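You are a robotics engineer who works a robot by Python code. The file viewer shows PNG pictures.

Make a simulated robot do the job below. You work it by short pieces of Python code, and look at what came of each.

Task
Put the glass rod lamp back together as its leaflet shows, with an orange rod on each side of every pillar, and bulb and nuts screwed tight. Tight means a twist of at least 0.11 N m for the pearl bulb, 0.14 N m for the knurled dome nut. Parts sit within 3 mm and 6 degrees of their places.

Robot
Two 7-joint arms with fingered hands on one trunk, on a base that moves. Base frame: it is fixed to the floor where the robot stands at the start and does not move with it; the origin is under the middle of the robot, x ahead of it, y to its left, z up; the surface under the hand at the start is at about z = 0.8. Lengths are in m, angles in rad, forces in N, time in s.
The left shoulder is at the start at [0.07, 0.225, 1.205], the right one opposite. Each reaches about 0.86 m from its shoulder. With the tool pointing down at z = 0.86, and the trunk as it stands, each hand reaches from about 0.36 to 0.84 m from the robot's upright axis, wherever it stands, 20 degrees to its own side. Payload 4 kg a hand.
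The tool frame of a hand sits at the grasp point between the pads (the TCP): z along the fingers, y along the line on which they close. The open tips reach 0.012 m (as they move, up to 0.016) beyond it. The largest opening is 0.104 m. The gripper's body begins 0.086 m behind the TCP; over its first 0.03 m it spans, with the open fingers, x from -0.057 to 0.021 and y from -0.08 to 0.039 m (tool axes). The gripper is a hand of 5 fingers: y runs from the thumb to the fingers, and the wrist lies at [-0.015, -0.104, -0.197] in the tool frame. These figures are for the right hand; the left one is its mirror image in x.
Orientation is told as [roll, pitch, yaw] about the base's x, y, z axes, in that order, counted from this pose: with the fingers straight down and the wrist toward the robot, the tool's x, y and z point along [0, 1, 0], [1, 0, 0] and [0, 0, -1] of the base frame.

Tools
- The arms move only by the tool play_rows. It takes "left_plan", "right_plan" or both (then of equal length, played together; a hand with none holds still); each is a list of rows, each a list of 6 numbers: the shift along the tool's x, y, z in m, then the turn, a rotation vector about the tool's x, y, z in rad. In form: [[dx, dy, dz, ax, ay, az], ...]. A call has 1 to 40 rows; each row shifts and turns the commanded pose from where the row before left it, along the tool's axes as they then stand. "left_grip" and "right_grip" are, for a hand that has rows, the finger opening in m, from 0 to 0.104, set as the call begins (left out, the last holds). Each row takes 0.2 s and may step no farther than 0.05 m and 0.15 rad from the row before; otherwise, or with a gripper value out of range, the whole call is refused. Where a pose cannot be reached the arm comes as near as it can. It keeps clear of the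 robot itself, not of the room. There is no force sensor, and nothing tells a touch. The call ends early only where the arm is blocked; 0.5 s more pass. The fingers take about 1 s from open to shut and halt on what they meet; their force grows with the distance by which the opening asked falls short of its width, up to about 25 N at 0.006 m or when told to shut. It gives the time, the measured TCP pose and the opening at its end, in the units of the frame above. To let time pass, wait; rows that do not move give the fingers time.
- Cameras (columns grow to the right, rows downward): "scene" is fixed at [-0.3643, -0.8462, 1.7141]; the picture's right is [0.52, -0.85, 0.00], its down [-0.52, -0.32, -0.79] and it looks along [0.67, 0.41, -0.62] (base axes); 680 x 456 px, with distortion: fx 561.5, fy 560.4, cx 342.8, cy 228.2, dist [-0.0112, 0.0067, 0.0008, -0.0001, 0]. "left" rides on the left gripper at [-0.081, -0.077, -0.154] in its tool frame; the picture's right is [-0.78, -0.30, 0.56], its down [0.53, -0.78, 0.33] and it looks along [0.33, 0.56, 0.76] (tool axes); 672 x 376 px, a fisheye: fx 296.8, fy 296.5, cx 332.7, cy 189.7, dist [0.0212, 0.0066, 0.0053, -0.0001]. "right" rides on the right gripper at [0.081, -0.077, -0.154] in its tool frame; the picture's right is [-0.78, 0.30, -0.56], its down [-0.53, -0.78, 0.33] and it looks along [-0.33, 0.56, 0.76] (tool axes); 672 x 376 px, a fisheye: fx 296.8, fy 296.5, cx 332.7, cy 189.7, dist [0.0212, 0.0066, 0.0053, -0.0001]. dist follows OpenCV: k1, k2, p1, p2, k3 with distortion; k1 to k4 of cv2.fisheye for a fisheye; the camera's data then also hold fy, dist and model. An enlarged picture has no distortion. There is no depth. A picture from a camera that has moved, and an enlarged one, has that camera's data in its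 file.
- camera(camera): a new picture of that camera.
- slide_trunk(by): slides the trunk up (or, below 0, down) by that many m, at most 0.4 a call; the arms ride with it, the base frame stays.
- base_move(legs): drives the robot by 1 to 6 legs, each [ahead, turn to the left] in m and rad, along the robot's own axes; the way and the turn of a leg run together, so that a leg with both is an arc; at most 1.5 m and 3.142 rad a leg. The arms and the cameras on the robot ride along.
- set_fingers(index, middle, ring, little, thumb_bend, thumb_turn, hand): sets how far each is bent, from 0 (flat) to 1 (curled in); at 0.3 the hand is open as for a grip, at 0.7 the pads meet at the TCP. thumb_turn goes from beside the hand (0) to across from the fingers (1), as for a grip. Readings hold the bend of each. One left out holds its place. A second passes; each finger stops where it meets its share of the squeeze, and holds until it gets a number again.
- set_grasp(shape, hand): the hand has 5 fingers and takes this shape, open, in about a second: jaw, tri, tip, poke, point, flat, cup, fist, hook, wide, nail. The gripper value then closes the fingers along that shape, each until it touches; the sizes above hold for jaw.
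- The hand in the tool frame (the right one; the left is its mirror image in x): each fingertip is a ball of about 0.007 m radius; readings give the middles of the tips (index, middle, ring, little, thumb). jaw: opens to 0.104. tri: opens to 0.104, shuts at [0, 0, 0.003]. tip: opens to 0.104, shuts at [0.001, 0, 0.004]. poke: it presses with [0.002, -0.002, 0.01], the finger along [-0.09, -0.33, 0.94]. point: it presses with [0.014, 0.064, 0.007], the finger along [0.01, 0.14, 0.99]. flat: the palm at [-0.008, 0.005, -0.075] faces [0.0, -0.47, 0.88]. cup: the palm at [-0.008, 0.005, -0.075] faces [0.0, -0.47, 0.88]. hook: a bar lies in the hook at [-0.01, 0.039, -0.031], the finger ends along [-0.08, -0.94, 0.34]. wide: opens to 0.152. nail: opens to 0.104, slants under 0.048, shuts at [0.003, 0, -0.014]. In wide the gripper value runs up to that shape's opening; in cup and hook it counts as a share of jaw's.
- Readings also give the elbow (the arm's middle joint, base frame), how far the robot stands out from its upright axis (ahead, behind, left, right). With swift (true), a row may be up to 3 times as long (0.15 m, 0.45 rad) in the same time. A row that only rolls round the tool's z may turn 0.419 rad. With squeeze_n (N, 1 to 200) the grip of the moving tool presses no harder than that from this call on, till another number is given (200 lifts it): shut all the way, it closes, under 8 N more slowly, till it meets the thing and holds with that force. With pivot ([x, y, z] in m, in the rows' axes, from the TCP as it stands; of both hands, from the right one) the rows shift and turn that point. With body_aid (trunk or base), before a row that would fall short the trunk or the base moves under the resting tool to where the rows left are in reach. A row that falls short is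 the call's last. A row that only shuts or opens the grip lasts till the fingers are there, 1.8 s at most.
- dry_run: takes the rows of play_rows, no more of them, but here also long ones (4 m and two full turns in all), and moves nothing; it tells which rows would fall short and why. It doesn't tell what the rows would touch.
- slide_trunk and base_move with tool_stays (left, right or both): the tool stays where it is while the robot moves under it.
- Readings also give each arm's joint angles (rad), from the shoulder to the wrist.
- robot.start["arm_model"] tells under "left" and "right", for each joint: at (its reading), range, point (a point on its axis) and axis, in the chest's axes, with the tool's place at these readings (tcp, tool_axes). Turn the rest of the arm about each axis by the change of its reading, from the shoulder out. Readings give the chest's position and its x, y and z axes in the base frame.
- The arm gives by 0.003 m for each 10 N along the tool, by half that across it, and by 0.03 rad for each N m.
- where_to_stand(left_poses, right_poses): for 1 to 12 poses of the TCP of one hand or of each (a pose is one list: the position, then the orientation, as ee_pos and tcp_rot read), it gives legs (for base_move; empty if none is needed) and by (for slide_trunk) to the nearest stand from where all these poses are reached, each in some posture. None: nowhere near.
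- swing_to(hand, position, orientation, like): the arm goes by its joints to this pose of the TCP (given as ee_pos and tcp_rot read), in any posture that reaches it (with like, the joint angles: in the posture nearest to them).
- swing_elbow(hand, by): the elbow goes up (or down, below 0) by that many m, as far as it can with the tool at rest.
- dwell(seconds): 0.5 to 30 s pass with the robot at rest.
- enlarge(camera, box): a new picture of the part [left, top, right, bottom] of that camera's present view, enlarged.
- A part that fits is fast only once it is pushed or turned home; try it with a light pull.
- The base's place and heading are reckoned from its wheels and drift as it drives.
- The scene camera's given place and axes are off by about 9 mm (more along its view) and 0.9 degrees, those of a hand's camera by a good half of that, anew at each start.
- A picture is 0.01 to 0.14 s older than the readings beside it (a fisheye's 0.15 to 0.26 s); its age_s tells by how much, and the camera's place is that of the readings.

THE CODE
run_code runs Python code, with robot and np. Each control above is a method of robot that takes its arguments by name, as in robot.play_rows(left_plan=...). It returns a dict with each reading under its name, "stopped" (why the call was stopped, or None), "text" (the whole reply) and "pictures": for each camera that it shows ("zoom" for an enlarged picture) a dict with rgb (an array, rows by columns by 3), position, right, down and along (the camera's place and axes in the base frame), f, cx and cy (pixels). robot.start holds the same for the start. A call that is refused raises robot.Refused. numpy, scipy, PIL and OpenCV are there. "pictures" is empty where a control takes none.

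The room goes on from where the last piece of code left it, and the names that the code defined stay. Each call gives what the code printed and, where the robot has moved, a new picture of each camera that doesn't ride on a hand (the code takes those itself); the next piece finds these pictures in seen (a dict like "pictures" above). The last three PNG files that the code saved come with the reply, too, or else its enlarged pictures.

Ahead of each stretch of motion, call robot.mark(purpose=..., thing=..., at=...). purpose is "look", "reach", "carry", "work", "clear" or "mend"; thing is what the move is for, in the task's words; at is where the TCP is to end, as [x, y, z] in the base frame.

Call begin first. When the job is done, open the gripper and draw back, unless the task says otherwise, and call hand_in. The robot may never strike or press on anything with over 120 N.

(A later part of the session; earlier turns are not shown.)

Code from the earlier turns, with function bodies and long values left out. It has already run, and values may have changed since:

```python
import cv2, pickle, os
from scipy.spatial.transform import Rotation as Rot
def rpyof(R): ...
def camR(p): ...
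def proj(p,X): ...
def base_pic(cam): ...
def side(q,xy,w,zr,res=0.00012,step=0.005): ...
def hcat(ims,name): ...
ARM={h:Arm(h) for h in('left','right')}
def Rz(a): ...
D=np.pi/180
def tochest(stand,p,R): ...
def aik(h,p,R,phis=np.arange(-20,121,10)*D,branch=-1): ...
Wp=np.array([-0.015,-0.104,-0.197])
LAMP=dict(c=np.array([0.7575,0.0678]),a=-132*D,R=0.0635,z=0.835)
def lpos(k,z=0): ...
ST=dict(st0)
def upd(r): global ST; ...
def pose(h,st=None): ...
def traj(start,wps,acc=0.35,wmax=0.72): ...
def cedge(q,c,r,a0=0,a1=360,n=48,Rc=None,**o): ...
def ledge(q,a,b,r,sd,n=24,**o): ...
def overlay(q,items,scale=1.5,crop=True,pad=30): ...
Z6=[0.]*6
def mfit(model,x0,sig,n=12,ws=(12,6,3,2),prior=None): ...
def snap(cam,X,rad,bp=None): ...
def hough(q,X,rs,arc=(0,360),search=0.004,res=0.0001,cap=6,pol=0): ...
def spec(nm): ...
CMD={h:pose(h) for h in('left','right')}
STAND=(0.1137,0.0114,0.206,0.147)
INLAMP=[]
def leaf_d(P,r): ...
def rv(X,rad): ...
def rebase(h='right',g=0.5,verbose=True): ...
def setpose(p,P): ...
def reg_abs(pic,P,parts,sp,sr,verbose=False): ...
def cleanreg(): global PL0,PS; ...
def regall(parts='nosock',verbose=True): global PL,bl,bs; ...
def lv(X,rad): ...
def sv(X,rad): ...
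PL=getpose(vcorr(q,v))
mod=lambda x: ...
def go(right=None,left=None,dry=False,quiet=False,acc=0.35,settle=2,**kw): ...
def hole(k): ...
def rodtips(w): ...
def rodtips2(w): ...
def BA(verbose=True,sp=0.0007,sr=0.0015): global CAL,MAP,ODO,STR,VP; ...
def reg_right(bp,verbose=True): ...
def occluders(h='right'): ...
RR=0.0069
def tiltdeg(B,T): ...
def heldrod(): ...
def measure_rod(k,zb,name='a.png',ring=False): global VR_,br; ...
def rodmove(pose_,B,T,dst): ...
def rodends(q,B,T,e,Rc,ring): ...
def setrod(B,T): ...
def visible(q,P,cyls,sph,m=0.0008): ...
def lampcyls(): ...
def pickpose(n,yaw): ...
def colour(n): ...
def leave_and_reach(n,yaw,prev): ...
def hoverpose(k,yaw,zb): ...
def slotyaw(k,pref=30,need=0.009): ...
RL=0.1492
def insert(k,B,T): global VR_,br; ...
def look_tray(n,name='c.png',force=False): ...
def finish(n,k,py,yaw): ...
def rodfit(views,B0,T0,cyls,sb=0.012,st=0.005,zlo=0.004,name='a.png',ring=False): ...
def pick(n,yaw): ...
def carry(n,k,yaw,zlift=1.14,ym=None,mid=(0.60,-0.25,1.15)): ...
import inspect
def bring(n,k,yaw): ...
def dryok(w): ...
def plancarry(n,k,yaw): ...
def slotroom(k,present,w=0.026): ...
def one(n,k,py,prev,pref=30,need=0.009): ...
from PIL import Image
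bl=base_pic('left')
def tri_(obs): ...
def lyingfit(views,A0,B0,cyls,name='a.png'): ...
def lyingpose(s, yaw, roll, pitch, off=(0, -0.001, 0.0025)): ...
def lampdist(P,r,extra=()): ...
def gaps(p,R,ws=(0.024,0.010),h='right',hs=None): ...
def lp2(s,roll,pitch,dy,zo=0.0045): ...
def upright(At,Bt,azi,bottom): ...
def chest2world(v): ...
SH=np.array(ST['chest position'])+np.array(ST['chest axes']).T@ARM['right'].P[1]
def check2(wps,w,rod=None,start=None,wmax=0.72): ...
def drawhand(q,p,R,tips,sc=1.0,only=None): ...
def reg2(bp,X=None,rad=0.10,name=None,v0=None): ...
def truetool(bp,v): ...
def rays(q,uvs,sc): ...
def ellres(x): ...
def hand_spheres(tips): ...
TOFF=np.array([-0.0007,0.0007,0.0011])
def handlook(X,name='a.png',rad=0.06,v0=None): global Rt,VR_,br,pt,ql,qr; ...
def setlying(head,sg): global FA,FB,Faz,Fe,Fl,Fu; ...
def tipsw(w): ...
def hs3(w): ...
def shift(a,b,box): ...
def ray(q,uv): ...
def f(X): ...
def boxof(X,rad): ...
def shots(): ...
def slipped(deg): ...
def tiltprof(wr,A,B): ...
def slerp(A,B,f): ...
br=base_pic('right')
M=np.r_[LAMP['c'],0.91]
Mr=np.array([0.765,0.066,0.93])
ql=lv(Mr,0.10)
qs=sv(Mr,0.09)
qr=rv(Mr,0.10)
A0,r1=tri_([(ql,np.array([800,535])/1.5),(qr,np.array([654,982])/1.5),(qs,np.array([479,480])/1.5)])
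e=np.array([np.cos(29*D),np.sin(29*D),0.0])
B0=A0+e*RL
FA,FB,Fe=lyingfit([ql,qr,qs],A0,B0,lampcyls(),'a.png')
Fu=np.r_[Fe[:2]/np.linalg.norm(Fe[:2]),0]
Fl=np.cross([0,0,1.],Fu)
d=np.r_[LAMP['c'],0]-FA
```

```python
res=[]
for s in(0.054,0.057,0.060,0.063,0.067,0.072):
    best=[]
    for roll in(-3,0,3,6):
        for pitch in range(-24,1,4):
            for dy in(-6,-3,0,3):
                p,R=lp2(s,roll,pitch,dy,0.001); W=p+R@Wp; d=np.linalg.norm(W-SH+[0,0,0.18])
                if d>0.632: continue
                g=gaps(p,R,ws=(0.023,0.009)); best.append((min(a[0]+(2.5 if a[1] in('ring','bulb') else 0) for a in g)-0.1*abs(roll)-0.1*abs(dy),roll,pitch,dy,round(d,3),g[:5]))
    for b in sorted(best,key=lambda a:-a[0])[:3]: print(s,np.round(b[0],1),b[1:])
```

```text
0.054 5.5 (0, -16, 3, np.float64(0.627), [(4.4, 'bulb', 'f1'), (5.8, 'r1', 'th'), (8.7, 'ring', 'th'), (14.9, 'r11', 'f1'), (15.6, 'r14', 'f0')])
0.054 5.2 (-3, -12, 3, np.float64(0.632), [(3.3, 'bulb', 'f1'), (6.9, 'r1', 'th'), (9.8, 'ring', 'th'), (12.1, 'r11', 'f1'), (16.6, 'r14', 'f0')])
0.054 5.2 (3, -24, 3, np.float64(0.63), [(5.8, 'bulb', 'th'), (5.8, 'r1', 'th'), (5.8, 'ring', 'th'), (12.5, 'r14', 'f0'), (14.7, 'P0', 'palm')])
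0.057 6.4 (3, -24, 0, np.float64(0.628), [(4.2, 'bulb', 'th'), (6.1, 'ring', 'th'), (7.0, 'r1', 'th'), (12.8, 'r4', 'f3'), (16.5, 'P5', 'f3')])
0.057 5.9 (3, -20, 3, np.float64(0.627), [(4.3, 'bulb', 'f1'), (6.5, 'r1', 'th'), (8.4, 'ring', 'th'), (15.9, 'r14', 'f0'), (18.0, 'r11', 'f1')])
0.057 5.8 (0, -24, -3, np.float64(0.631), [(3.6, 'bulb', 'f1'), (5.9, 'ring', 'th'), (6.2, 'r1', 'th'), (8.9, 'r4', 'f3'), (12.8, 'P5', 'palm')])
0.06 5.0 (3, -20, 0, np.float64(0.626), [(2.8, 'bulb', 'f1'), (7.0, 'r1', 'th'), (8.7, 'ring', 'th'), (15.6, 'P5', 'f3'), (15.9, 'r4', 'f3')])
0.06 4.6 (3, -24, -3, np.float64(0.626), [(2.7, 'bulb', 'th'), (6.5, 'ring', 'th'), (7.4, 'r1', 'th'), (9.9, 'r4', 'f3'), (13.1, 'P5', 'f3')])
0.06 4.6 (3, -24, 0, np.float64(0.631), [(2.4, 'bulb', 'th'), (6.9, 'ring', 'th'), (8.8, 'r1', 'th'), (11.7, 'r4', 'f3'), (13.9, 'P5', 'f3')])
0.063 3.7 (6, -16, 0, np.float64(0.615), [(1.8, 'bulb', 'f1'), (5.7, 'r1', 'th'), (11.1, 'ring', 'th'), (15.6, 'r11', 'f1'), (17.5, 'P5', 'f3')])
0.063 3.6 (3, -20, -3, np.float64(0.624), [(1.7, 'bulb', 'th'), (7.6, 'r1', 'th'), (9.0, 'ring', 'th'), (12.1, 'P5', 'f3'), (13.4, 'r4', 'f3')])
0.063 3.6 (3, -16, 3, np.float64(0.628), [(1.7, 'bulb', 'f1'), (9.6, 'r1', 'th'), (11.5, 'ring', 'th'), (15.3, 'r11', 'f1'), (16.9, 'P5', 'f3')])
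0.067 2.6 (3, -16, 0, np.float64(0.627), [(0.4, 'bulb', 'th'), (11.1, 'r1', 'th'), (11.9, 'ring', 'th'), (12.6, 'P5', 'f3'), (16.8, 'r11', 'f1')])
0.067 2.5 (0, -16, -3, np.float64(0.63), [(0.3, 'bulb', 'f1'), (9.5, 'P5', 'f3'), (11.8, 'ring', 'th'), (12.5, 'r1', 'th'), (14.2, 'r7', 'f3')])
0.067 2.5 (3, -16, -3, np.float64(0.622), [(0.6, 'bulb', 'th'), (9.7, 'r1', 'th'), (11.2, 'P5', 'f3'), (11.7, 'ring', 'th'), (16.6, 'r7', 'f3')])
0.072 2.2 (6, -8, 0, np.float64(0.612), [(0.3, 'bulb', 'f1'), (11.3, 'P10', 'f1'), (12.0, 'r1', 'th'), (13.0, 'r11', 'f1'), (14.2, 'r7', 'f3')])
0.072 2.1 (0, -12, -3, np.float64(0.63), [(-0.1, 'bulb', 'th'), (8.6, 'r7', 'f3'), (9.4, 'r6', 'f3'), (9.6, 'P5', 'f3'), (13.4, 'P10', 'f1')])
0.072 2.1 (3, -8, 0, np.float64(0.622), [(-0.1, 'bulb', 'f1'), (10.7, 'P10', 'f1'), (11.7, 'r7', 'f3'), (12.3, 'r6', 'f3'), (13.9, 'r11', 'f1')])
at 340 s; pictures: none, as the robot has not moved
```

```python
for s in(0.048,0.050,0.052):
    best=[]
    for roll in(-3,0,3):
        for pitch in range(-28,-7,4):
            for dy in(0,3,6):
                p,R=lp2(s,roll,pitch,dy,0.001); W=p+R@Wp; d=np.linalg.norm(W-SH+[0,0,0.2])
                if d>0.632: continue
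                g=gaps(p,R,ws=(0.023,0.009)); best.append((min(a[0]+(1 if a[1] in('ring','bulb') else 0) for a in g)-0.1*abs(roll)-0.1*abs(dy),roll,pitch,dy,round(d,3),g[:4]))
    for b in sorted(best,key=lambda a:-a[0])[:3]: print(s,np.round(b[0],1),b[1:])
PG,RG=lp2(0.052,0,-20,3,0.001); At,Bt=RG.T@(FA-PG),RG.T@(FB-PG); print(PG,rpyof(RG)/D,At,Bt)
for a in range(65,101,5):
    p,R=upright(At,Bt,a,lpos(3,0.838)); W=p+R@Wp; o=aik('right',*tochest(STAND,p,R),branch=0)
    print(a,gaps(p,R,ws=(0.022,0.009))[:4],'wrist',np.round(W,2),round(np.linalg.norm(W-SH),3),'leaf',round(leaf_d(W[None],0.055)[0],3),round(max([b[0] for b in o]),2) if o else -1)
for dz in(0.147,0.05,-0.05):
    st=(*STAND[:3],dz); o=aik('left',*tochest(st,*CMD['left']),branch=0); print('left',dz,[(round(b[1]/D),round(b[0],2),np.round(Rz(st[2])@b[3]+[st[0],st[1],1.205+dz],2).tolist()) for b in o if b[2][5]<0 and abs(b[2][2])<1.6][:9:2])
    o=aik('right',*tochest(st,PG,RG),branch=0); print('right',dz,[(round(b[1]/D),round(b[0],2),np.round(b[2],1).tolist()) for b in o if b[2][5]<0 and abs(b[2][2])<1.6][::3])
```

```text
0.048 1.9 (-3, -12, 6, np.float64(0.629), [(2.8, 'r1', 'th'), (6.4, 'ring', 'th'), (7.5, 'bulb', 'f1'), (9.5, 'r14', 'f0')])
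0.048 1.6 (-3, -8, 6, np.float64(0.625), [(2.5, 'r1', 'th'), (6.7, 'ring', 'th'), (6.9, 'bulb', 'f1'), (9.3, 'r11', 'f1')])
0.048 1.5 (0, -20, 6, np.float64(0.629), [(2.1, 'r1', 'th'), (5.5, 'ring', 'th'), (7.5, 'r14', 'f0'), (9.1, 'bulb', 'f1')])
0.05 3.8 (-3, -12, 6, np.float64(0.631), [(4.7, 'r1', 'th'), (6.2, 'bulb', 'f1'), (7.8, 'ring', 'th'), (11.4, 'r14', 'f0')])
0.05 3.6 (-3, -8, 6, np.float64(0.627), [(4.5, 'r1', 'th'), (5.5, 'bulb', 'f1'), (8.0, 'ring', 'th'), (9.0, 'r11', 'f1')])
0.05 3.4 (0, -20, 6, np.float64(0.63), [(4.0, 'r1', 'th'), (6.3, 'ring', 'th'), (7.9, 'bulb', 'f1'), (9.5, 'r14', 'f0')])
0.052 5.1 (0, -16, 6, np.float64(0.628), [(5.7, 'r1', 'th'), (6.0, 'bulb', 'f1'), (8.4, 'ring', 'th'), (12.1, 'r14', 'f0')])
0.052 4.6 (-3, -16, 3, np.float64(0.631), [(5.1, 'bulb', 'f1'), (5.2, 'r1', 'th'), (7.9, 'ring', 'th'), (14.5, 'r14', 'f0')])
0.052 4.6 (0, -12, 6, np.float64(0.624), [(5.2, 'r1', 'th'), (5.3, 'bulb', 'f1'), (9.3, 'ring', 'th'), (11.6, 'r11', 'f1')])
[0.7465 0.056  0.9304] [ -1.0913 -19.9714 122.0542] [0.0519 0.0017 0.0011] [-0.0971 -0.006   0.0009]
65 [(-4.2, 'r1', 'th'), (1.4, 'ring', 'f1'), (7.4, 'r4', 'f0'), (20.8, 'P0', 'th')] wrist [ 0.62 -0.12  0.91] 0.59 leaf 0.088 0.86
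70 [(-1.0, 'r1', 'th'), (1.4, 'ring', 'f1'), (6.4, 'r4', 'f0'), (25.1, 'P0', 'th')] wrist [ 0.63 -0.13  0.91] 0.596 leaf 0.07 0.83
75 [(1.4, 'ring', 'f1'), (2.4, 'r1', 'th'), (5.4, 'r4', 'f0'), (28.7, 'P0', 'th')] wrist [ 0.65 -0.15  0.91] 0.605 leaf 0.053 0.75
80 [(1.4, 'ring', 'f1'), (3.9, 'r4', 'f0'), (5.5, 'r1', 'th'), (29.9, 'P5', 'f0')] wrist [ 0.66 -0.16  0.91] 0.614 leaf 0.037 0.65
85 [(1.4, 'ring', 'f1'), (2.2, 'r4', 'f0'), (7.9, 'r1', 'th'), (28.3, 'P5', 'f0')] wrist [ 0.68 -0.17  0.91] 0.625 leaf 0.022 0.51
90 [(0.6, 'r4', 'f0'), (0.6, 'ring', 'f1'), (10.6, 'r1', 'th'), (26.8, 'P5', 'f0')] wrist [ 0.69 -0.18  0.91] 0.637 leaf 0.01 0.26
95 [(-0.9, 'r4', 'f0'), (-0.4, 'ring', 'f1'), (13.5, 'r1', 'th'), (25.4, 'P5', 'f0')] wrist [ 0.71 -0.19  0.91] 0.65 leaf 0.002 -1
100 [(-2.4, 'r4', 'f0'), (-1.1, 'ring', 'f1'), (16.0, 'r1', 'th'), (24.1, 'P5', 'f1')] wrist [ 0.73 -0.2   0.91] 0.663 leaf 0.0 -1
left 0.147 [(-20, np.float64(0.31), [0.25, 0.25, 1.04]), (0, np.float64(0.52), [0.22, 0.31, 1.04]), (20, np.float64(0.74), [0.21, 0.37, 1.05]), (40, np.float64(0.95), [0.21, 0.43, 1.09]), (60, np.float64(0.43), [0.22, 0.48, 1.13])]
right 0.147 []
left 0.05 [(-20, np.float64(0.3), [0.27, 0.25, 0.95]), (0, np.float64(0.54), [0.24, 0.32, 0.95]), (20, np.float64(0.79), [0.22, 0.39, 0.97]), (40, np.float64(0.85), [0.21, 0.45, 1.01]), (60, np.float64(0.85), [0.22, 0.5, 1.06])]
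right 0.05 []
left -0.05 [(-20, np.float64(0.31), [0.31, 0.26, 0.88]), (0, np.float64(0.57), [0.28, 0.34, 0.87]), (20, np.float64(0.71), [0.25, 0.41, 0.89]), (40, np.float64(0.71), [0.23, 0.48, 0.94]), (60, np.float64(0.71), [0.23, 0.53, 1.0])]
right -0.05 [(-20, np.float64(0.01), [1.2, -0.1, 0.3, 0.5, 0.6, -2.0, -1.7]), (10, np.float64(0.11), [1.2, 0.1, -0.2, 0.5, 1.2, -1.9, -1.7]), (40, np.float64(0.23), [1.3, 0.2, -0.7, 0.5, 1.7, -1.8, -1.6]), (70, np.float64(0.35), [1.4, 0.2, -1.2, 0.5, 2.2, -1.7, -1.7])]
at 340 s; pictures: none, as the robot has not moved
```

```python
PG,RG=lp2(0.053,0,-16,4,0.001); print(PG,rpyof(RG)/D,gaps(PG,RG,ws=(0.023,0.009))[:4],gaps(PG+[0,0,0.05],RG,ws=(0.023,))[:2])
rebase(g=0.5); wr=[(PG+[0,0,0.25],RG,0.15)]; check2(wr,0.023); assert dryok(wr)
robot.mark(purpose='mend',thing='green rod',at=[float(a) for a in PG])
go(right=wr,right_grip=0.023); print(ST['right_fingertips'],ST['right_elbow'],ST['chest position'])
br=base_pic('right'); VR_,w=reg2(br,v0=np.zeros(6),rad=0.12); pt,Rt=truetool(br,VR_); pt=pt+Rt@TOFF; print('true-cmd',np.round((pt-CMD['right'][0])*1000,1))
Image.fromarray(br['rgb']).save('c.png')
```

```text
[0.7473 0.0565 0.9304] [ -1.1459 -15.96   123.0227] [(5.1, 'bulb', 'f1'), (5.5, 'r1', 'th'), (8.4, 'ring', 'th'), (14.2, 'r14', 'f0')] [(9.8, 'r1', 'th'), (17.8, 'r14', 'f0')]
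rebase [-0.3  0.7  1.2] [ 1.  -1.1  1.2]
19 rows; hand 112.4 ('P5', 'f1', 0) rod 1000 () leaflet 0.155 wrist 0.465 0.623
right: 21 rows, at [0.7466 0.0558 1.1806] [ -1.3 -15.5 123.1] err mm [-0.7 -0.7  0.2] fk [-0.6  0.8 -0.4] mrad [-4.8 -6.5  0. ] w 0.0215 q [ 1.35  0.23 -0.84  0.62  1.82 -1.77 -1.5 ] t 344.5
[[0.0082, 0.0195, 0.0039], [-0.0097, 0.0183, 0.0035], [-0.0252, -0.0061, -0.0566], [-0.036, -0.008, -0.0621], [-0.0003, -0.0184, 0.0029]] [0.5577, -0.188, 1.2927] [0.1168, 0.0136, 1.3528]
scores [0.34 0.34 0.33 0.32 0.31] [ 0.0001 -0.0003  0.0047 -0.      0.0005  0.0047]
true-cmd [ 0.4 -1.2  5. ]
at 345 s; pictures: scene, c.png
```

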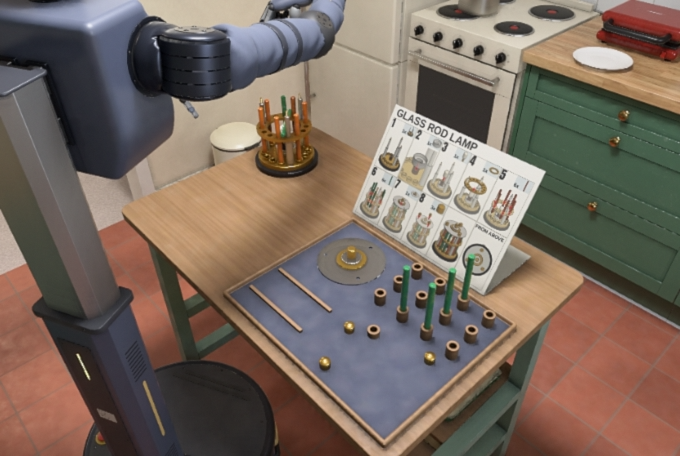

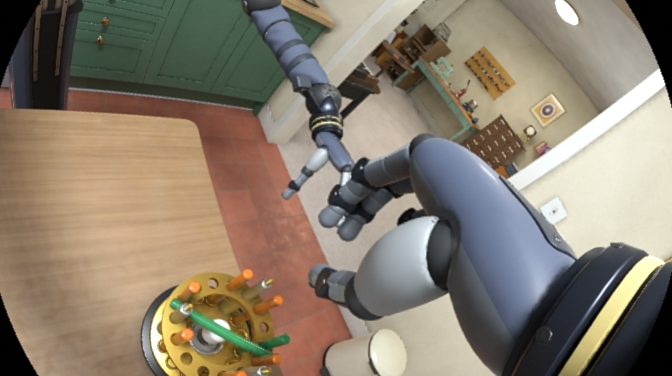

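```python
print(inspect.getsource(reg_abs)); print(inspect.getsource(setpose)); print(type(PL0))
regall(verbose=True); bl_old=bl; PL_old=PL; STAND0=tuple(STAND)
r=upd(robot.slide_trunk(by=-0.2,tool_stays='left')); print(r['stopped'],ST['clock'],ST['chest position'],ST['left_elbow'],ST['right_elbow'])
upd(robot.play_rows(right_plan=[Z6]*2))
p,R=CMD['right']; CMD['right']=(p-[0,0,0.2],R); print('right err',np.round((pose('right')[0]-CMD['right'][0])*1000,1),'left err',np.round((pose('left')[0]-CMD['left'][0])*1000,1),ST['right_joint angles'])
STAND=(*STAND0[:3],STAND0[3]-0.2); SH=np.array(ST['chest position'])+np.array(ST['chest axes']).T@ARM['right'].P[1]
bl=base_pic('left'); hcat([bl_old['rgb'],bl['rgb']],'a.png'); print(np.round((bl['position']-bl_old['position'])*1000,1),np.round(Rot.from_matrix(camR(bl)@camR(bl_old).T).as_rotvec()*1000,1))
```

```text
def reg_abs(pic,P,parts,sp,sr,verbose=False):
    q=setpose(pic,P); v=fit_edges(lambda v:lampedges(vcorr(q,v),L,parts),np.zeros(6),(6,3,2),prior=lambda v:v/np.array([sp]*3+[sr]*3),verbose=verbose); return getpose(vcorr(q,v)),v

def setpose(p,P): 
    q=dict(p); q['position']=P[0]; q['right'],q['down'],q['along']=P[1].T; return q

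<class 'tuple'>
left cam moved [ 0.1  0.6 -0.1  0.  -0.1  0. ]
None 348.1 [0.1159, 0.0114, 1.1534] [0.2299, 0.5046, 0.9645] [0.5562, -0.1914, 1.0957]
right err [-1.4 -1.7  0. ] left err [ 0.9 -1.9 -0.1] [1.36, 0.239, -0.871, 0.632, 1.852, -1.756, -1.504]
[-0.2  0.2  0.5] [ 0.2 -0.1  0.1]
at 349 s; pictures: scene, a.png
```

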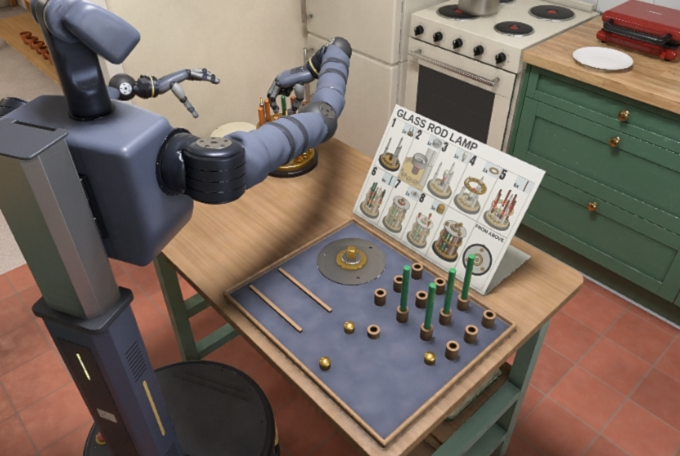

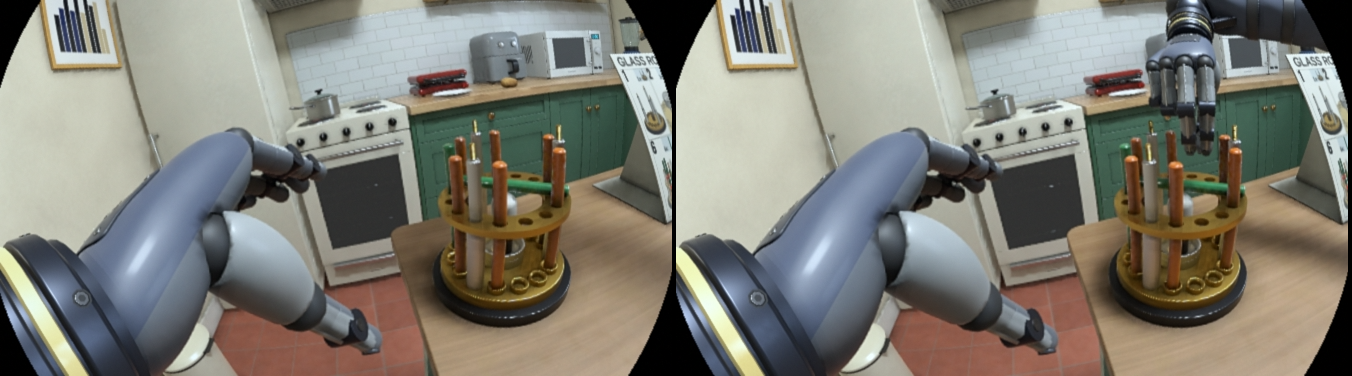

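```python
def rereg():
    global PL0,bl
    bl=base_pic('left'); pic=snap('left',np.r_[LAMP['c'],0.89],0.125,bl); P,v=reg_abs(pic,PL0,'nosock',0.0015,0.001,True); print('left cam',np.round(v*1000,1)); PL0=P
rereg()
handlook(PG+[0,0,0.035],rad=0.065,v0=np.zeros(6)); print(gaps(pt,Rt,ws=(0.023,))[:4])
```

```text
fit [-0.0002  0.0009  0.0006  0.0001 -0.0007  0.0004] n 149 med px 0.15 inl 0.99
left cam [-0.2  0.9  0.6  0.1 -0.7  0.4]
scores [0.44 0.42 0.4  0.26 0.22] [ 0.0023  0.0009 -0.0003 -0.0001 -0.0151 -0.0023]
true-cmd [-0.6  0.3 -1.3] [ -6.6 -18.2  -3.1]
[(9.0, 'r1', 'th'), (17.5, 'r14', 'f0'), (23.2, 'P0', 'th'), (25.1, 'r11', 'f1')]
at 349 s; pictures: a.png
```

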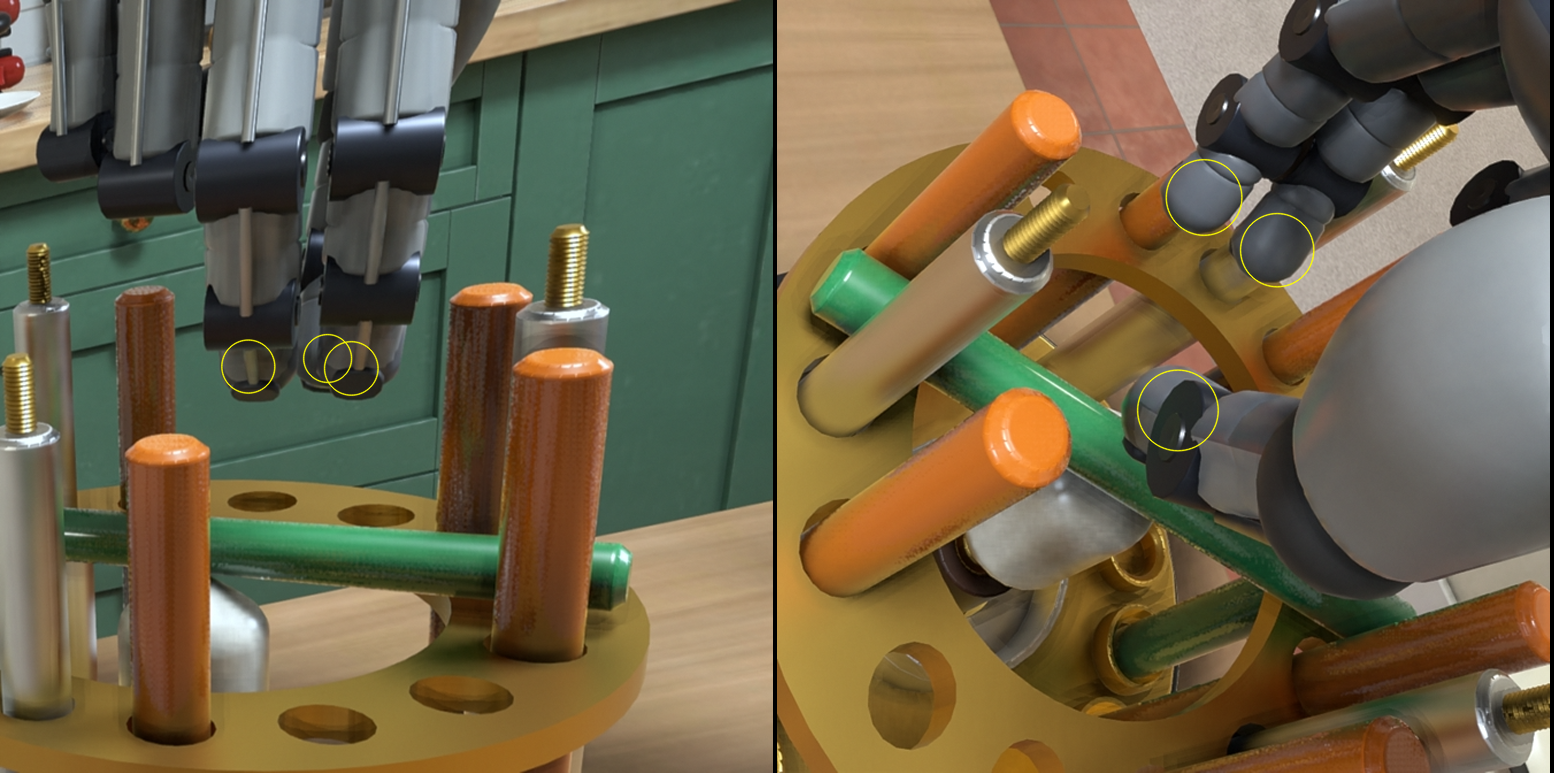

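```python
p,R=CMD['right']; CMD['right']=(pt-0.001*Fu,R)
wr=[(PG+[0,0,0.012],RG,0.04)]; check2(wr,0.023); assert dryok(wr+[(PG,RG,0.05)])
go(right=wr,acc=0.2)
handlook(PG+[0,0,0.012],rad=0.05); print(gaps(pt,Rt,ws=(0.023,))[:4],ST['right_fingertips'])
```

```text
5 rows; hand 5.6 ('r1', 'th', 1) rod 1000 () leaflet 0.154 wrist 0.622 0.625
right: 7 rows, at [0.7474 0.0562 0.9428] [ -1.2 -15.6 123.1] err mm [ 0.1 -0.3  0.4] fk [-0.2 -0.6  1.7] mrad [-4.1 -3.8  1.6] w 0.0215 q [ 1.31  0.22 -0.87  0.59  1.82 -1.73 -1.57] t 350.0
scores [0.52 0.5  0.5  0.45 0.38] [ 0.0008  0.0019  0.0001  0.0002 -0.007  -0.0004]
true-cmd [1.5 0.9 0.2] [ -6.4 -10.    0.5]
[(7.6, 'r1', 'th'), (14.6, 'r11', 'f1'), (16.3, 'bulb', 'th'), (16.6, 'ring', 'th')] [[0.0082, 0.0195, 0.0039], [-0.0097, 0.0183, 0.0035], [-0.0252, -0.0061, -0.0566], [-0.036, -0.008, -0.0621], [-0.0003, -0.0184, 0.0029]]
at 350 s; pictures: scene, a.png
```

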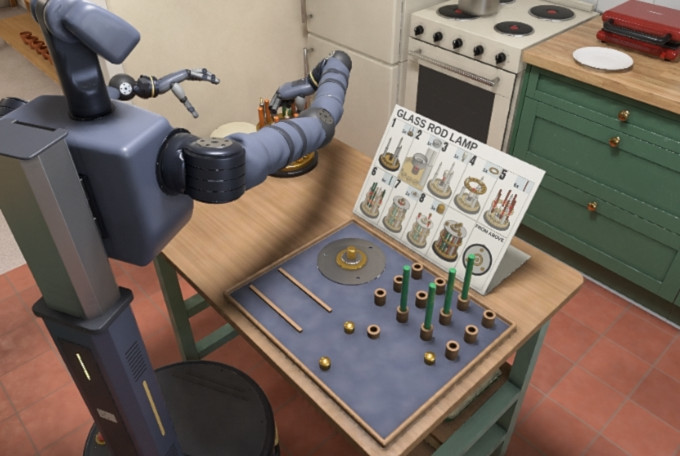

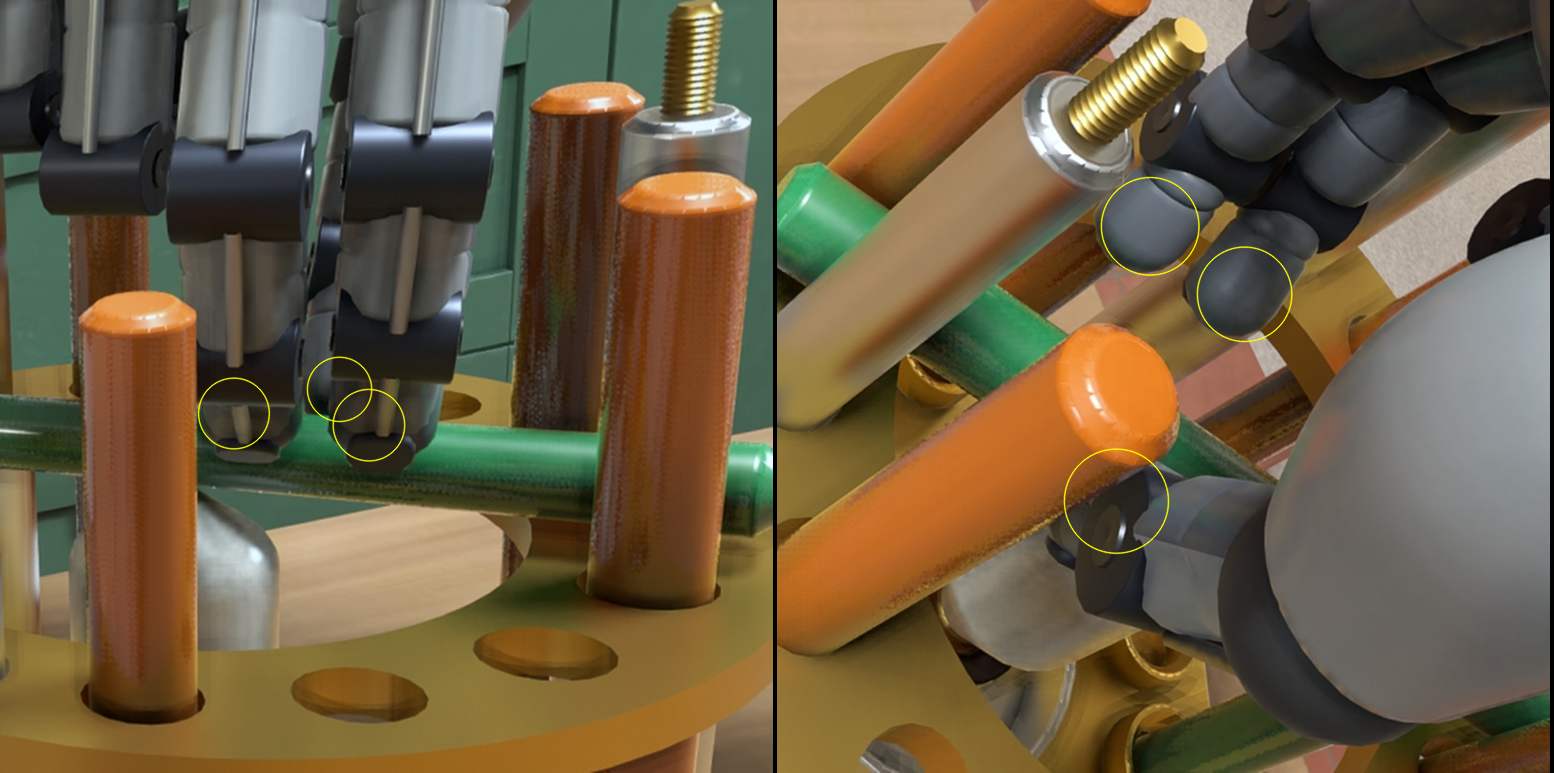

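```python
go(right=[(PG-[0,0,0.0004],RG,0.025)],acc=0.2,settle=0,quiet=True)
upd(robot.play_rows(right_plan=[Z6,Z6],right_grip=0.0,squeeze_n=20)); print(ST['right_gripper_width'],ST['right_fingertips'],ST['right_bend'])
handlook(PG+[0,0,0.004],rad=0.045)
def inhand(A,B,name='b.png',rad=0.095):
    global pt,Rt
    M=(A+B)/2; A,B,e=lyingfit([lv(M,rad),rv(M,rad),sv(M,rad)],A,B,lampcyls(),name); a_,b_=Rt.T@(A-pt),Rt.T@(B-pt); et=(b_-a_)/RL
    print('A',A,'B',B,'head',round(np.degrees(np.arctan2(e[1],e[0])),1),'tilt',round(np.degrees(np.arcsin(e[2])),1),'in hand',np.round(np.degrees(np.arcsin(et[1:])),1))
    for i in(0,1,4):
        t=np.array(ST['right_fingertips'][i]); d=t-a_; s=d@et; print(' ',i,round(s,4),np.round((d-s*et)*1000,1))
    return A,B,e
A1,B1,e1=inhand(FA,FB)
```

```text
0.0081 [[0.0083, 0.0124, 0.0055], [-0.0091, 0.0109, 0.0031], [-0.0252, -0.0062, -0.0617], [-0.0354, -0.0078, -0.0675], [0.0, -0.0099, 0.0031]] [0.66, 0.67, 0.99, 1.0, 0.67, 1.0]
scores [0.52 0.49 0.49 0.46 0.43] [ 0.0023  0.0015  0.001   0.0003 -0.0077 -0.0059]
true-cmd [2.1 0.1 0.1] [-8.  -8.7 -6.3]
Traceback (most recent call last):
  File "code124", line 19, in lyingfit
    x=fit_edges(mod,x0,(8,4,2),prior=lambda y:(y-x0)/0.003)
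  File "code19", line 89, in fit_edges
    s=least_squares(f,x,loss='cauchy',f_scale=max(0.5,w/6),x_scale=1e-3); x=s.x
  File "code19", line 86, in f
    r=[np.sum((proj(q,P)-m)*n,1)[ok] for (q,P,Pn,o),(m,ok,n) in zip(model(y),M)]
                                                                    ~~~~~^^^
  File "code124", line 18, in <lambda>
    mod=lambda x:[(q,P[m],Pn[m],o) for (q,P,Pn,o),m in zip(raw(x),masks) if m.sum()>=3]
                     ~^^^
IndexError: boolean index did not match indexed array along axis 0; size of axis is 40 but size of corresponding boolean axis is 20
at 353 s; pictures: scene, a.png
```

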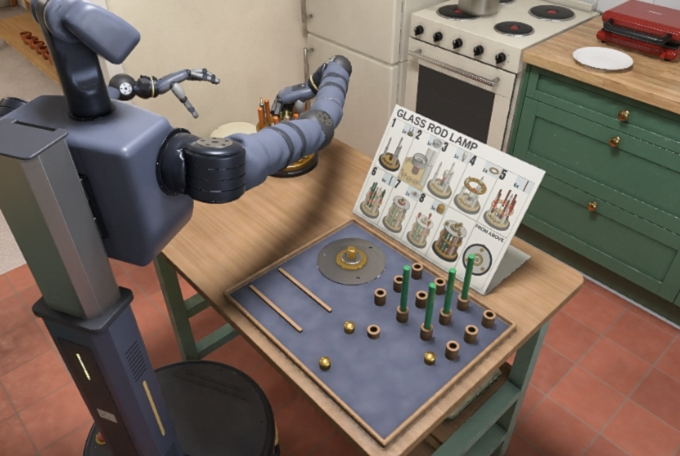

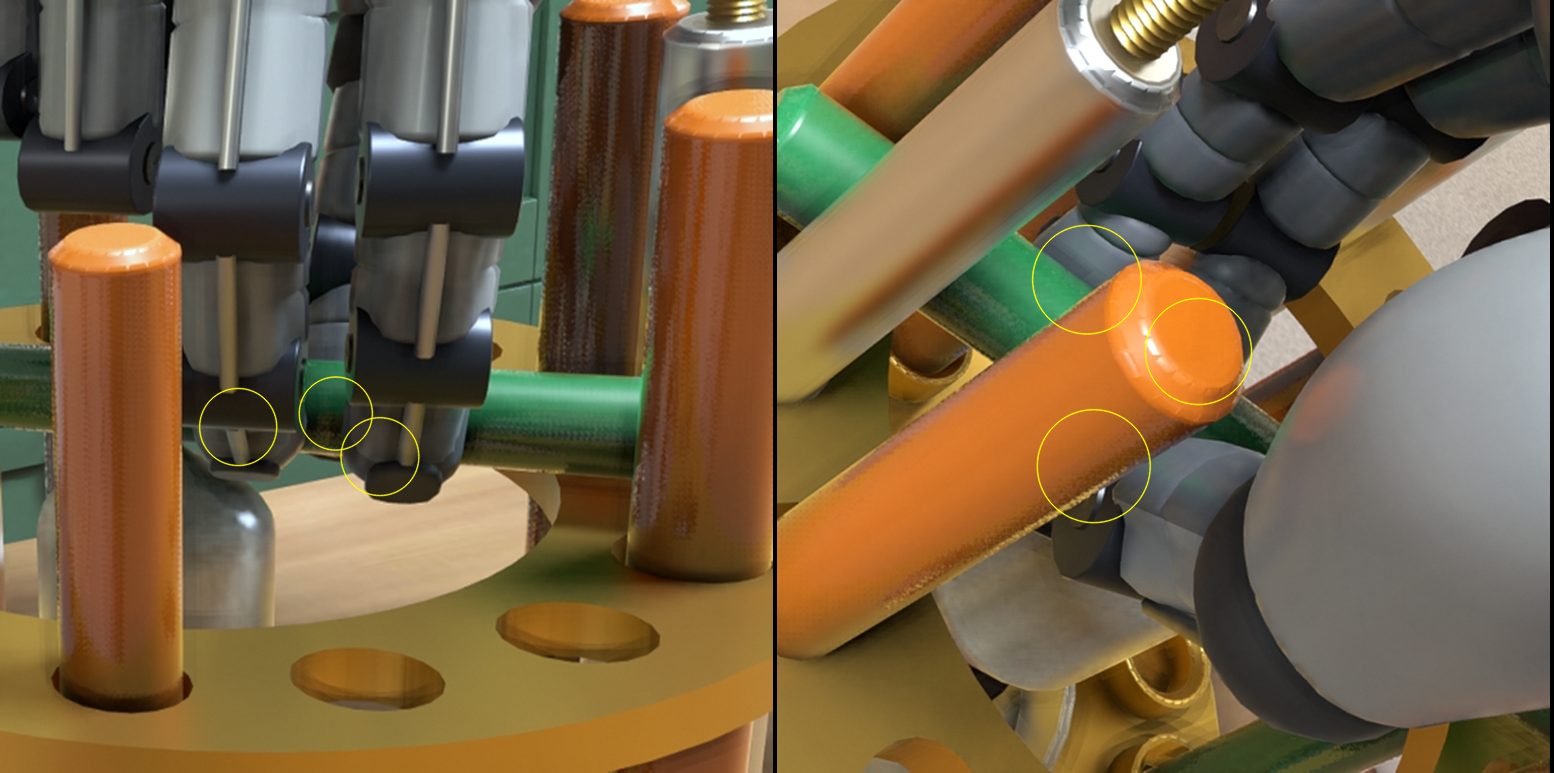

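```python
def lyingfit(views,A0,B0,cyls,name='a.png',sig=0.003):
    hp,ap=occluders(); e0=(B0-A0)/np.linalg.norm(B0-A0); u0=np.cross([0.1,0.2,1.] if abs(e0[2])<0.8 else [1.,0,0],e0); u0/=np.linalg.norm(u0); v0=np.cross(e0,u0); M0=(A0+B0)/2
    def ends(x):
        e=e0+(u0*x[3]+v0*x[4])/0.075; e/=np.linalg.norm(e); M=M0+x[:3]; return M-e*RL/2,M+e*RL/2,e
    faces=[((q['position']-A0)@e0<-0.01,(q['position']-B0)@e0>0.01) for q in views]
    def raw(x):
        A,B,e=ends(x); u=np.cross(v0,e); u/=np.linalg.norm(u); Rc=np.array([u,np.cross(e,u),e]).T; o=[]
        for q,(fa,fb) in zip(views,faces):
            o+=[ledge(q,A+e*0.004,B-e*0.004,RR,sd,40) for sd in(1,-1)]
            for E,f in((A,fa),(B,fb)):
                d=Rc.T@(q['position']-E); a=np.degrees(np.arctan2(d[1],d[0]))
                o+=[cedge(q,E,0.0051,0,340,18,Rc=Rc) if f else cedge(q,E,0.0051,a-50,a+50,7,Rc=Rc)]
        return o
    x0=np.zeros(5)
    masks=[visible(q,P,cyls,hp if q.get('cam')=='right' else np.r_[hp,ap],0.001)&((proj(q,P)>5)&(proj(q,P)<np.array(q['rgb'].shape[1::-1])-5)).all(1) for q,P,Pn,o in raw(x0)]
    mod=lambda x:[(q,P[m],Pn[m],o) for (q,P,Pn,o),m in zip(raw(x),masks) if m.sum()>=3]
    x=mfit(mod,x0,np.full(5,sig/2),8,ws=(8,4,2),prior=lambda y:y/sig)
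    if name: hcat([overlay(q,mod(x),0.9 if q.get('cam')!='scene' else 1.4,pad=25) for q in views if any(m[0] is q for m in mod(x))],name)
    return ends(x)
A1,B1,e1=inhand(FA,FB); print(np.round((A1-FA)*1000,1),np.round((B1-FB)*1000,1),(A1-FA)@Fl,(B1-FB)@Fl)
```

```text
scores [0.47 0.47 0.46 0.45 0.44] [-0.001   0.0007  0.0007  0.0011  0.    ]
A [0.7009 0.0302 0.9299] B [0.8305 0.104  0.9299] head 29.7 tilt -0.0 in hand [-2.9  0.5]
  0 0.0465 [-0.5 11.   5.1]
  1 0.0639 [-0.5 10.4  2.6]
  4 0.0559 [  0.6 -10.8   2.6]
[-0.5 -0.2  0.8] [-1.5  1.6  0.6] 1.973040529323346e-06 0.002098697152779423
at 353 s; pictures: b.png
```

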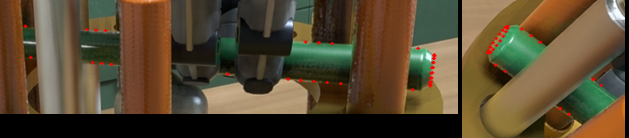

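```python
def trunk(by):
    global STAND,SH
    r=upd(robot.slide_trunk(by=by,tool_stays='left')); p,R=CMD['right']; CMD['right']=(p+[0,0,by],R)
    STAND=(*STAND[:3],STAND[3]+by); SH=np.array(ST['chest position'])+np.array(ST['chest axes']).T@ARM['right'].P[1]
    print(r['stopped'],'t',ST['clock'],'right err',np.round((pose('right')[0]-CMD['right'][0])*1000,1),ST['right_gripper_width'],[ST['right_fingertips'][i] for i in(0,1,4)])
trunk(0.035); rereg(); regall(verbose=False); br=base_pic('right'); VR_,w=reg2(br,v0=np.r_[VR_[:3],0,0,0]); pt,Rt=truetool(br,VR_); pt=pt+Rt@TOFF; print('true-cmd',np.round((pt-CMD['right'][0])*1000,1))
A2,B2,e2=inhand(A1+[0,0,0.035],B1+[0,0,0.035])
ql=lv(np.r_[LAMP['c'],0.95],0.10); hcat([ql['rgb']]+[side(ql,lpos(k),0.011,(0.96,1.0),0.00012) for k in (6,7,14)],'a.png')
```

```text
None t 353.8 right err [ 1.1 -1.2  0.4] 0.008 [[0.0083, 0.0124, 0.0055], [-0.0067, 0.0116, 0.0039], [0.0, -0.0099, 0.0031]]
fit [-0.0002 -0.0002 -0.0003 -0.0001  0.0001  0.0001] n 151 med px 0.16 inl 0.96
left cam [-0.2 -0.2 -0.3 -0.1  0.1  0.1]
scores [0.42 0.42 0.4  0.37 0.36] [ 0.0023  0.0002  0.0012  0.008  -0.0034 -0.0038]
true-cmd [ 2.1 -0.4  0.2]
scores [0.5  0.49 0.46 0.43 0.42] [-0.0002 -0.001  -0.0009  0.0013 -0.002 ]
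A [0.7012 0.0283 0.9661] B [0.8298 0.1039 0.9619] head 30.5 tilt -1.6 in hand [-2.8  2.4]
  0 0.047 [-0.4 11.7  5.1]
  1 0.0619 [-0.4 11.6  2.9]
  4 0.0563 [  0.6 -10.2   2.3]
at 354 s; pictures: scene, b.png, a.png
```

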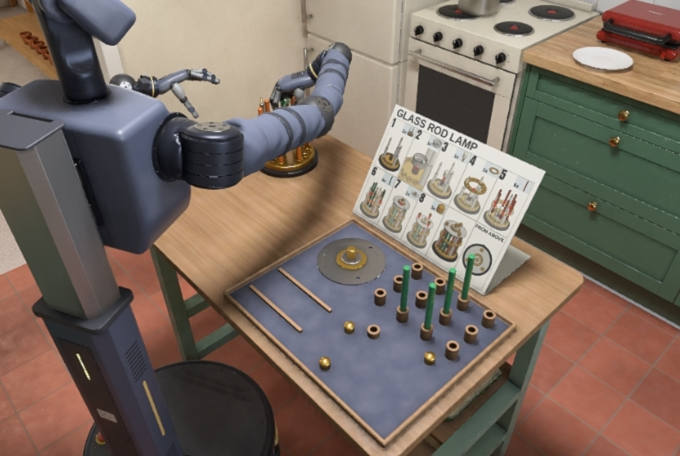

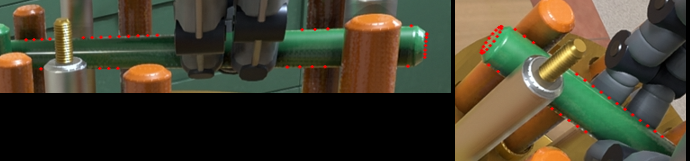

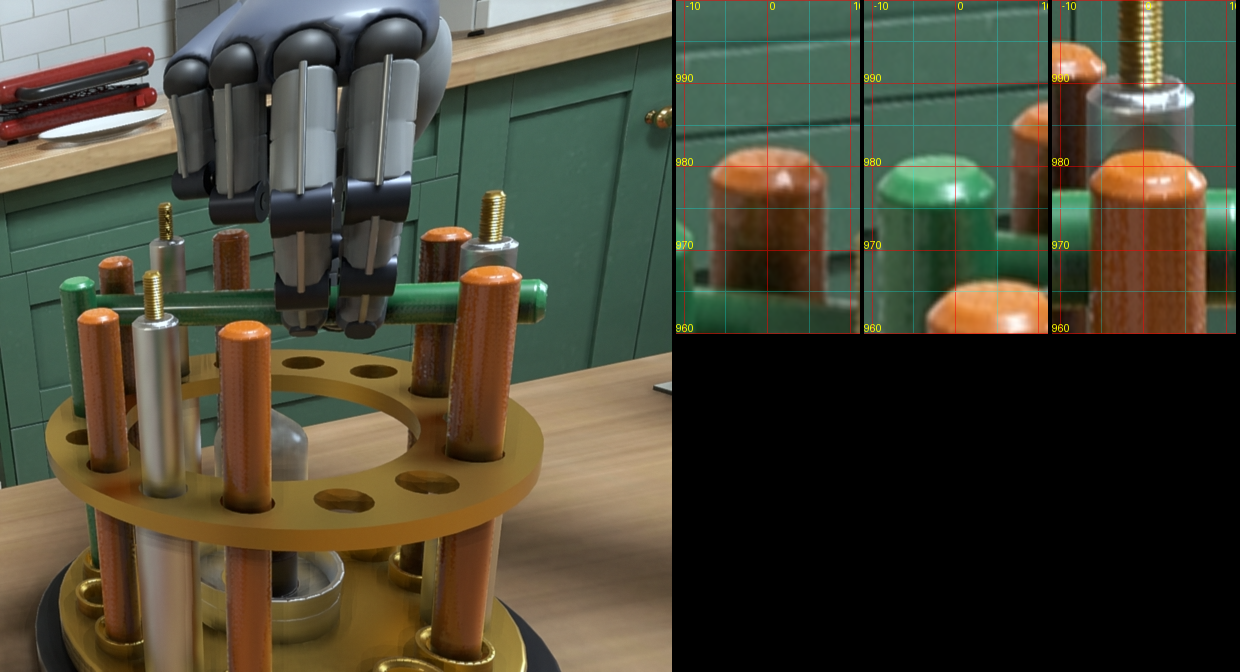

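```python
At,Bt=Rt.T@(A2-pt),Rt.T@(B2-pt)
BOX=[215,175,385,345]
def handshot(): return robot.enlarge(camera='right',box=BOX)['pictures']['zoom']['rgb']
h0=handshot(); trunk(0.165); upd(robot.play_rows(right_plan=[Z6])); rereg(); h1=handshot(); print(STAND,ST['chest position'],ST['right_joint angles'],ST['left_elbow'])
hcat([h0,h1],'a.png')
bl=base_pic('left'); Image.fromarray(bl['rgb']).save('b.png')
```

```text
None t 357.0 right err [ 1.9 -0.5  0.6] 0.0082 [[0.0075, 0.0118, 0.0038], [-0.0099, 0.0112, 0.0034], [0.0, -0.0099, 0.0031]]
fit [ 0.0006 -0.     -0.0009 -0.0006  0.0001 -0.0001] n 159 med px 0.17 inl 0.97
left cam [ 0.6 -0.  -0.9 -0.6  0.1 -0.1]
(0.1137, 0.0114, 0.206, 0.147) [0.1159, 0.0123, 1.3531] [1.304, 0.218, -0.888, 0.571, 1.829, -1.717, -1.599] [0.2087, 0.4264, 1.0882]
at 357 s; pictures: scene, a.png, b.png
```

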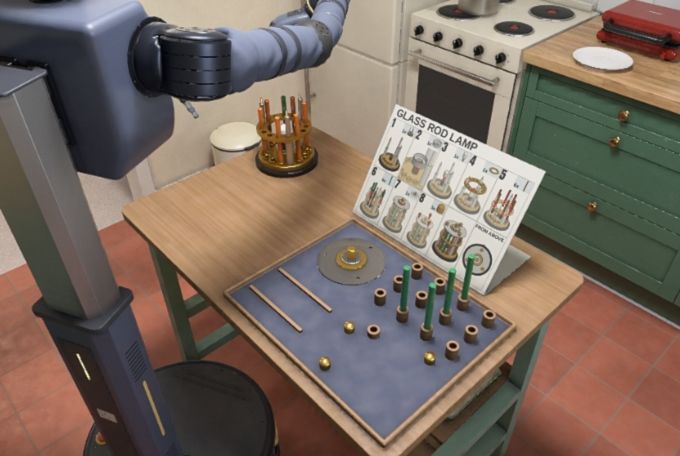

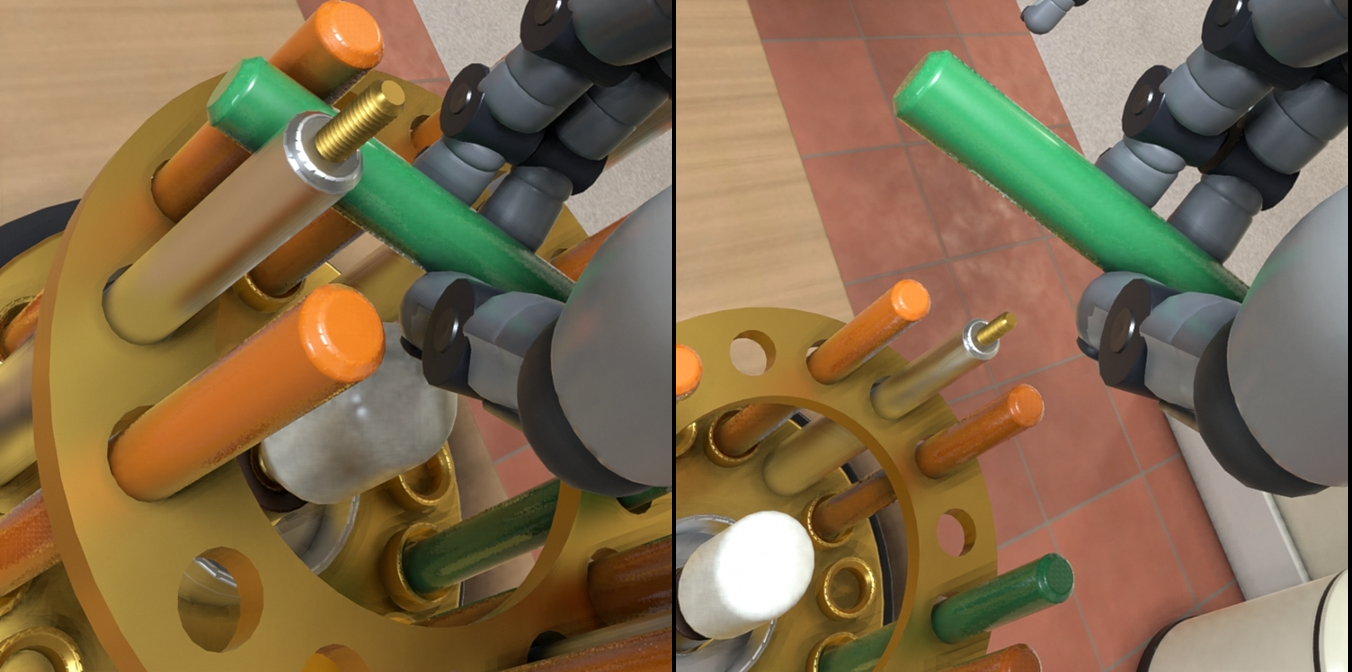

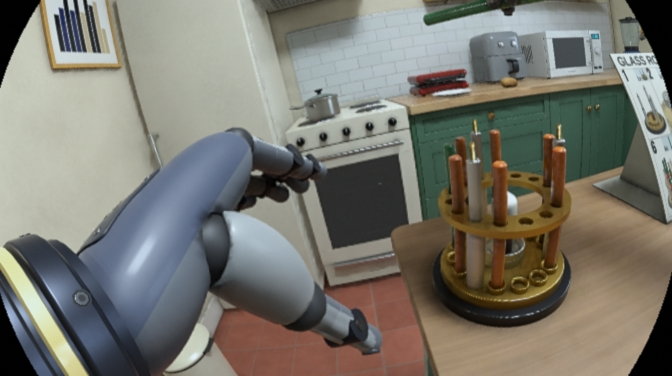

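```python
regall(verbose=False); br=base_pic('right'); VR_,w=reg2(br,v0=np.zeros(6),rad=0.12); pt,Rt=truetool(br,VR_); pt=pt+Rt@TOFF; print('true-cmd',np.round((pt-CMD['right'][0])*1000,1))
A3,B3,e3=inhand(pt+Rt@At,pt+Rt@Bt-[0,0,0.002]); At,Bt=Rt.T@(A3-pt),Rt.T@(B3-pt); print(At,Bt)
c0=CMD['right']
for a in(74,77,80):
    p,R=upright(At,Bt,a,lpos(3,0.840)); W=p+R@Wp; print(a,gaps(p,R,ws=(0.018,0.009))[:4],np.round(W,3),round(np.linalg.norm(W-SH),3),round(leaf_d(W[None],0.055)[0],3))
pH,RH=upright(At,Bt,78,np.r_[hole(3)[:2],0.995]); wr=[(pH+[0,0,0.025],slerp(c0[1],RH,0.8),0.15,0.03),(pH,RH,0.15)]; check2(wr,0.009,rod=(At,Bt))
w2=wr+[(pH-[0,0,0.156],RH,0.2)]; print(dryok(wr),dryok(w2))
for p,R in traj(c0,w2)[::3]:
    o=aik('right',*tochest(STAND,p,R),phis=np.array([10,40,70])*D,branch=0); print([(round(b[1]/D),np.round(b[2][3:],1).tolist(),np.round(chest2world(b[3]),2).tolist()) for b in o if b[2][5]<0 and abs(b[2][2]+0.8)<1.5])
```

```text
scores [0.33 0.32 0.32 0.32 0.31] [ 0.0014 -0.0003 -0.0003 -0.0213 -0.0189  0.0019]
true-cmd [-2.   3.9 -0. ]
scores [0.43 0.41 0.41 0.39 0.35] [ 0.0015 -0.0008  0.0016 -0.0042  0.0011]
A [0.6967 0.035  1.131 ] B [0.8288 0.1043 1.1277] head 27.7 tilt -1.3 in hand [-5.7  1.2]
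  0 0.0463 [-1.  10.9  3.8]
  1 0.0646 [-1.1 12.   3.7]
  4 0.0559 [ 1.  -9.8  2.9]
[ 0.0545  0.0054 -0.001 ] [-0.0939 -0.0093  0.0022]
74 [(1.1, 'r1', 'th'), (1.1, 'ring', 'f1'), (4.4, 'r4', 'f0'), (27.5, 'P0', 'th')] [ 0.643 -0.145  0.913] 0.605 0.056
77 [(1.1, 'ring', 'f1'), (3.2, 'r1', 'th'), (3.6, 'r4', 'f0'), (29.5, 'P0', 'th')] [ 0.652 -0.153  0.913] 0.611 0.046
80 [(1.1, 'ring', 'f1'), (2.8, 'r4', 'f0'), (5.4, 'r1', 'th'), (29.4, 'P5', 'f0')] [ 0.661 -0.16   0.913] 0.616 0.037
19 rows; hand 82.1 ('r1', 'f3', 18) rod 18.5 ('r4', 18) leaflet 0.031 wrist 0.513 0.633
True True
[(10, [0.5, 1.1, -1.9, -1.6], [0.54, -0.14, 1.26]), (40, [0.5, 1.7, -1.8, -1.6], [0.55, -0.17, 1.27]), (70, [0.5, 2.2, -1.6, -1.6], [0.55, -0.19, 1.3])]
[(10, [0.4, 1.4, -1.8, -1.5], [0.54, -0.17, 1.25]), (40, [0.4, 1.9, -1.7, -1.5], [0.55, -0.19, 1.26]), (70, [0.4, 2.4, -1.6, -1.5], [0.55, -0.2, 1.28])]
[(10, [0.5, 1.6, -1.6, -1.2], [0.52, -0.2, 1.21]), (40, [0.5, 2.2, -1.5, -1.2], [0.53, -0.23, 1.22]), (70, [0.5, 2.7, -1.4, -1.3], [0.54, -0.24, 1.25])]
[(10, [0.8, 1.8, -1.4, -0.9], [0.49, -0.22, 1.15]), (40, [0.8, 2.3, -1.2, -1.0], [0.5, -0.27, 1.17])]
[(10, [1.0, 1.9, -1.1, -0.6], [0.44, -0.23, 1.1]), (40, [1.0, 2.4, -0.8, -0.7], [0.45, -0.3, 1.13])]
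[(10, [1.3, 1.8, -0.7, -0.2], [0.38, -0.23, 1.06]), (40, [1.3, 2.5, -0.4, -0.5], [0.41, -0.31, 1.1]), (70, [1.3, -2.6, -0.4, -1.3], [0.45, -0.36, 1.17])]
[(10, [1.3, 1.9, -0.5, -0.2], [0.35, -0.22, 1.05]), (70, [1.3, -2.1, -0.4, -1.7], [0.43, -0.34, 1.14])]
[(10, [0.8, 2.4, -0.7, -0.8], [0.38, -0.2, 1.06]), (70, [0.8, -2.4, -0.7, -1.5], [0.44, -0.28, 1.11])]
at 357 s; pictures: scene, b.png
```

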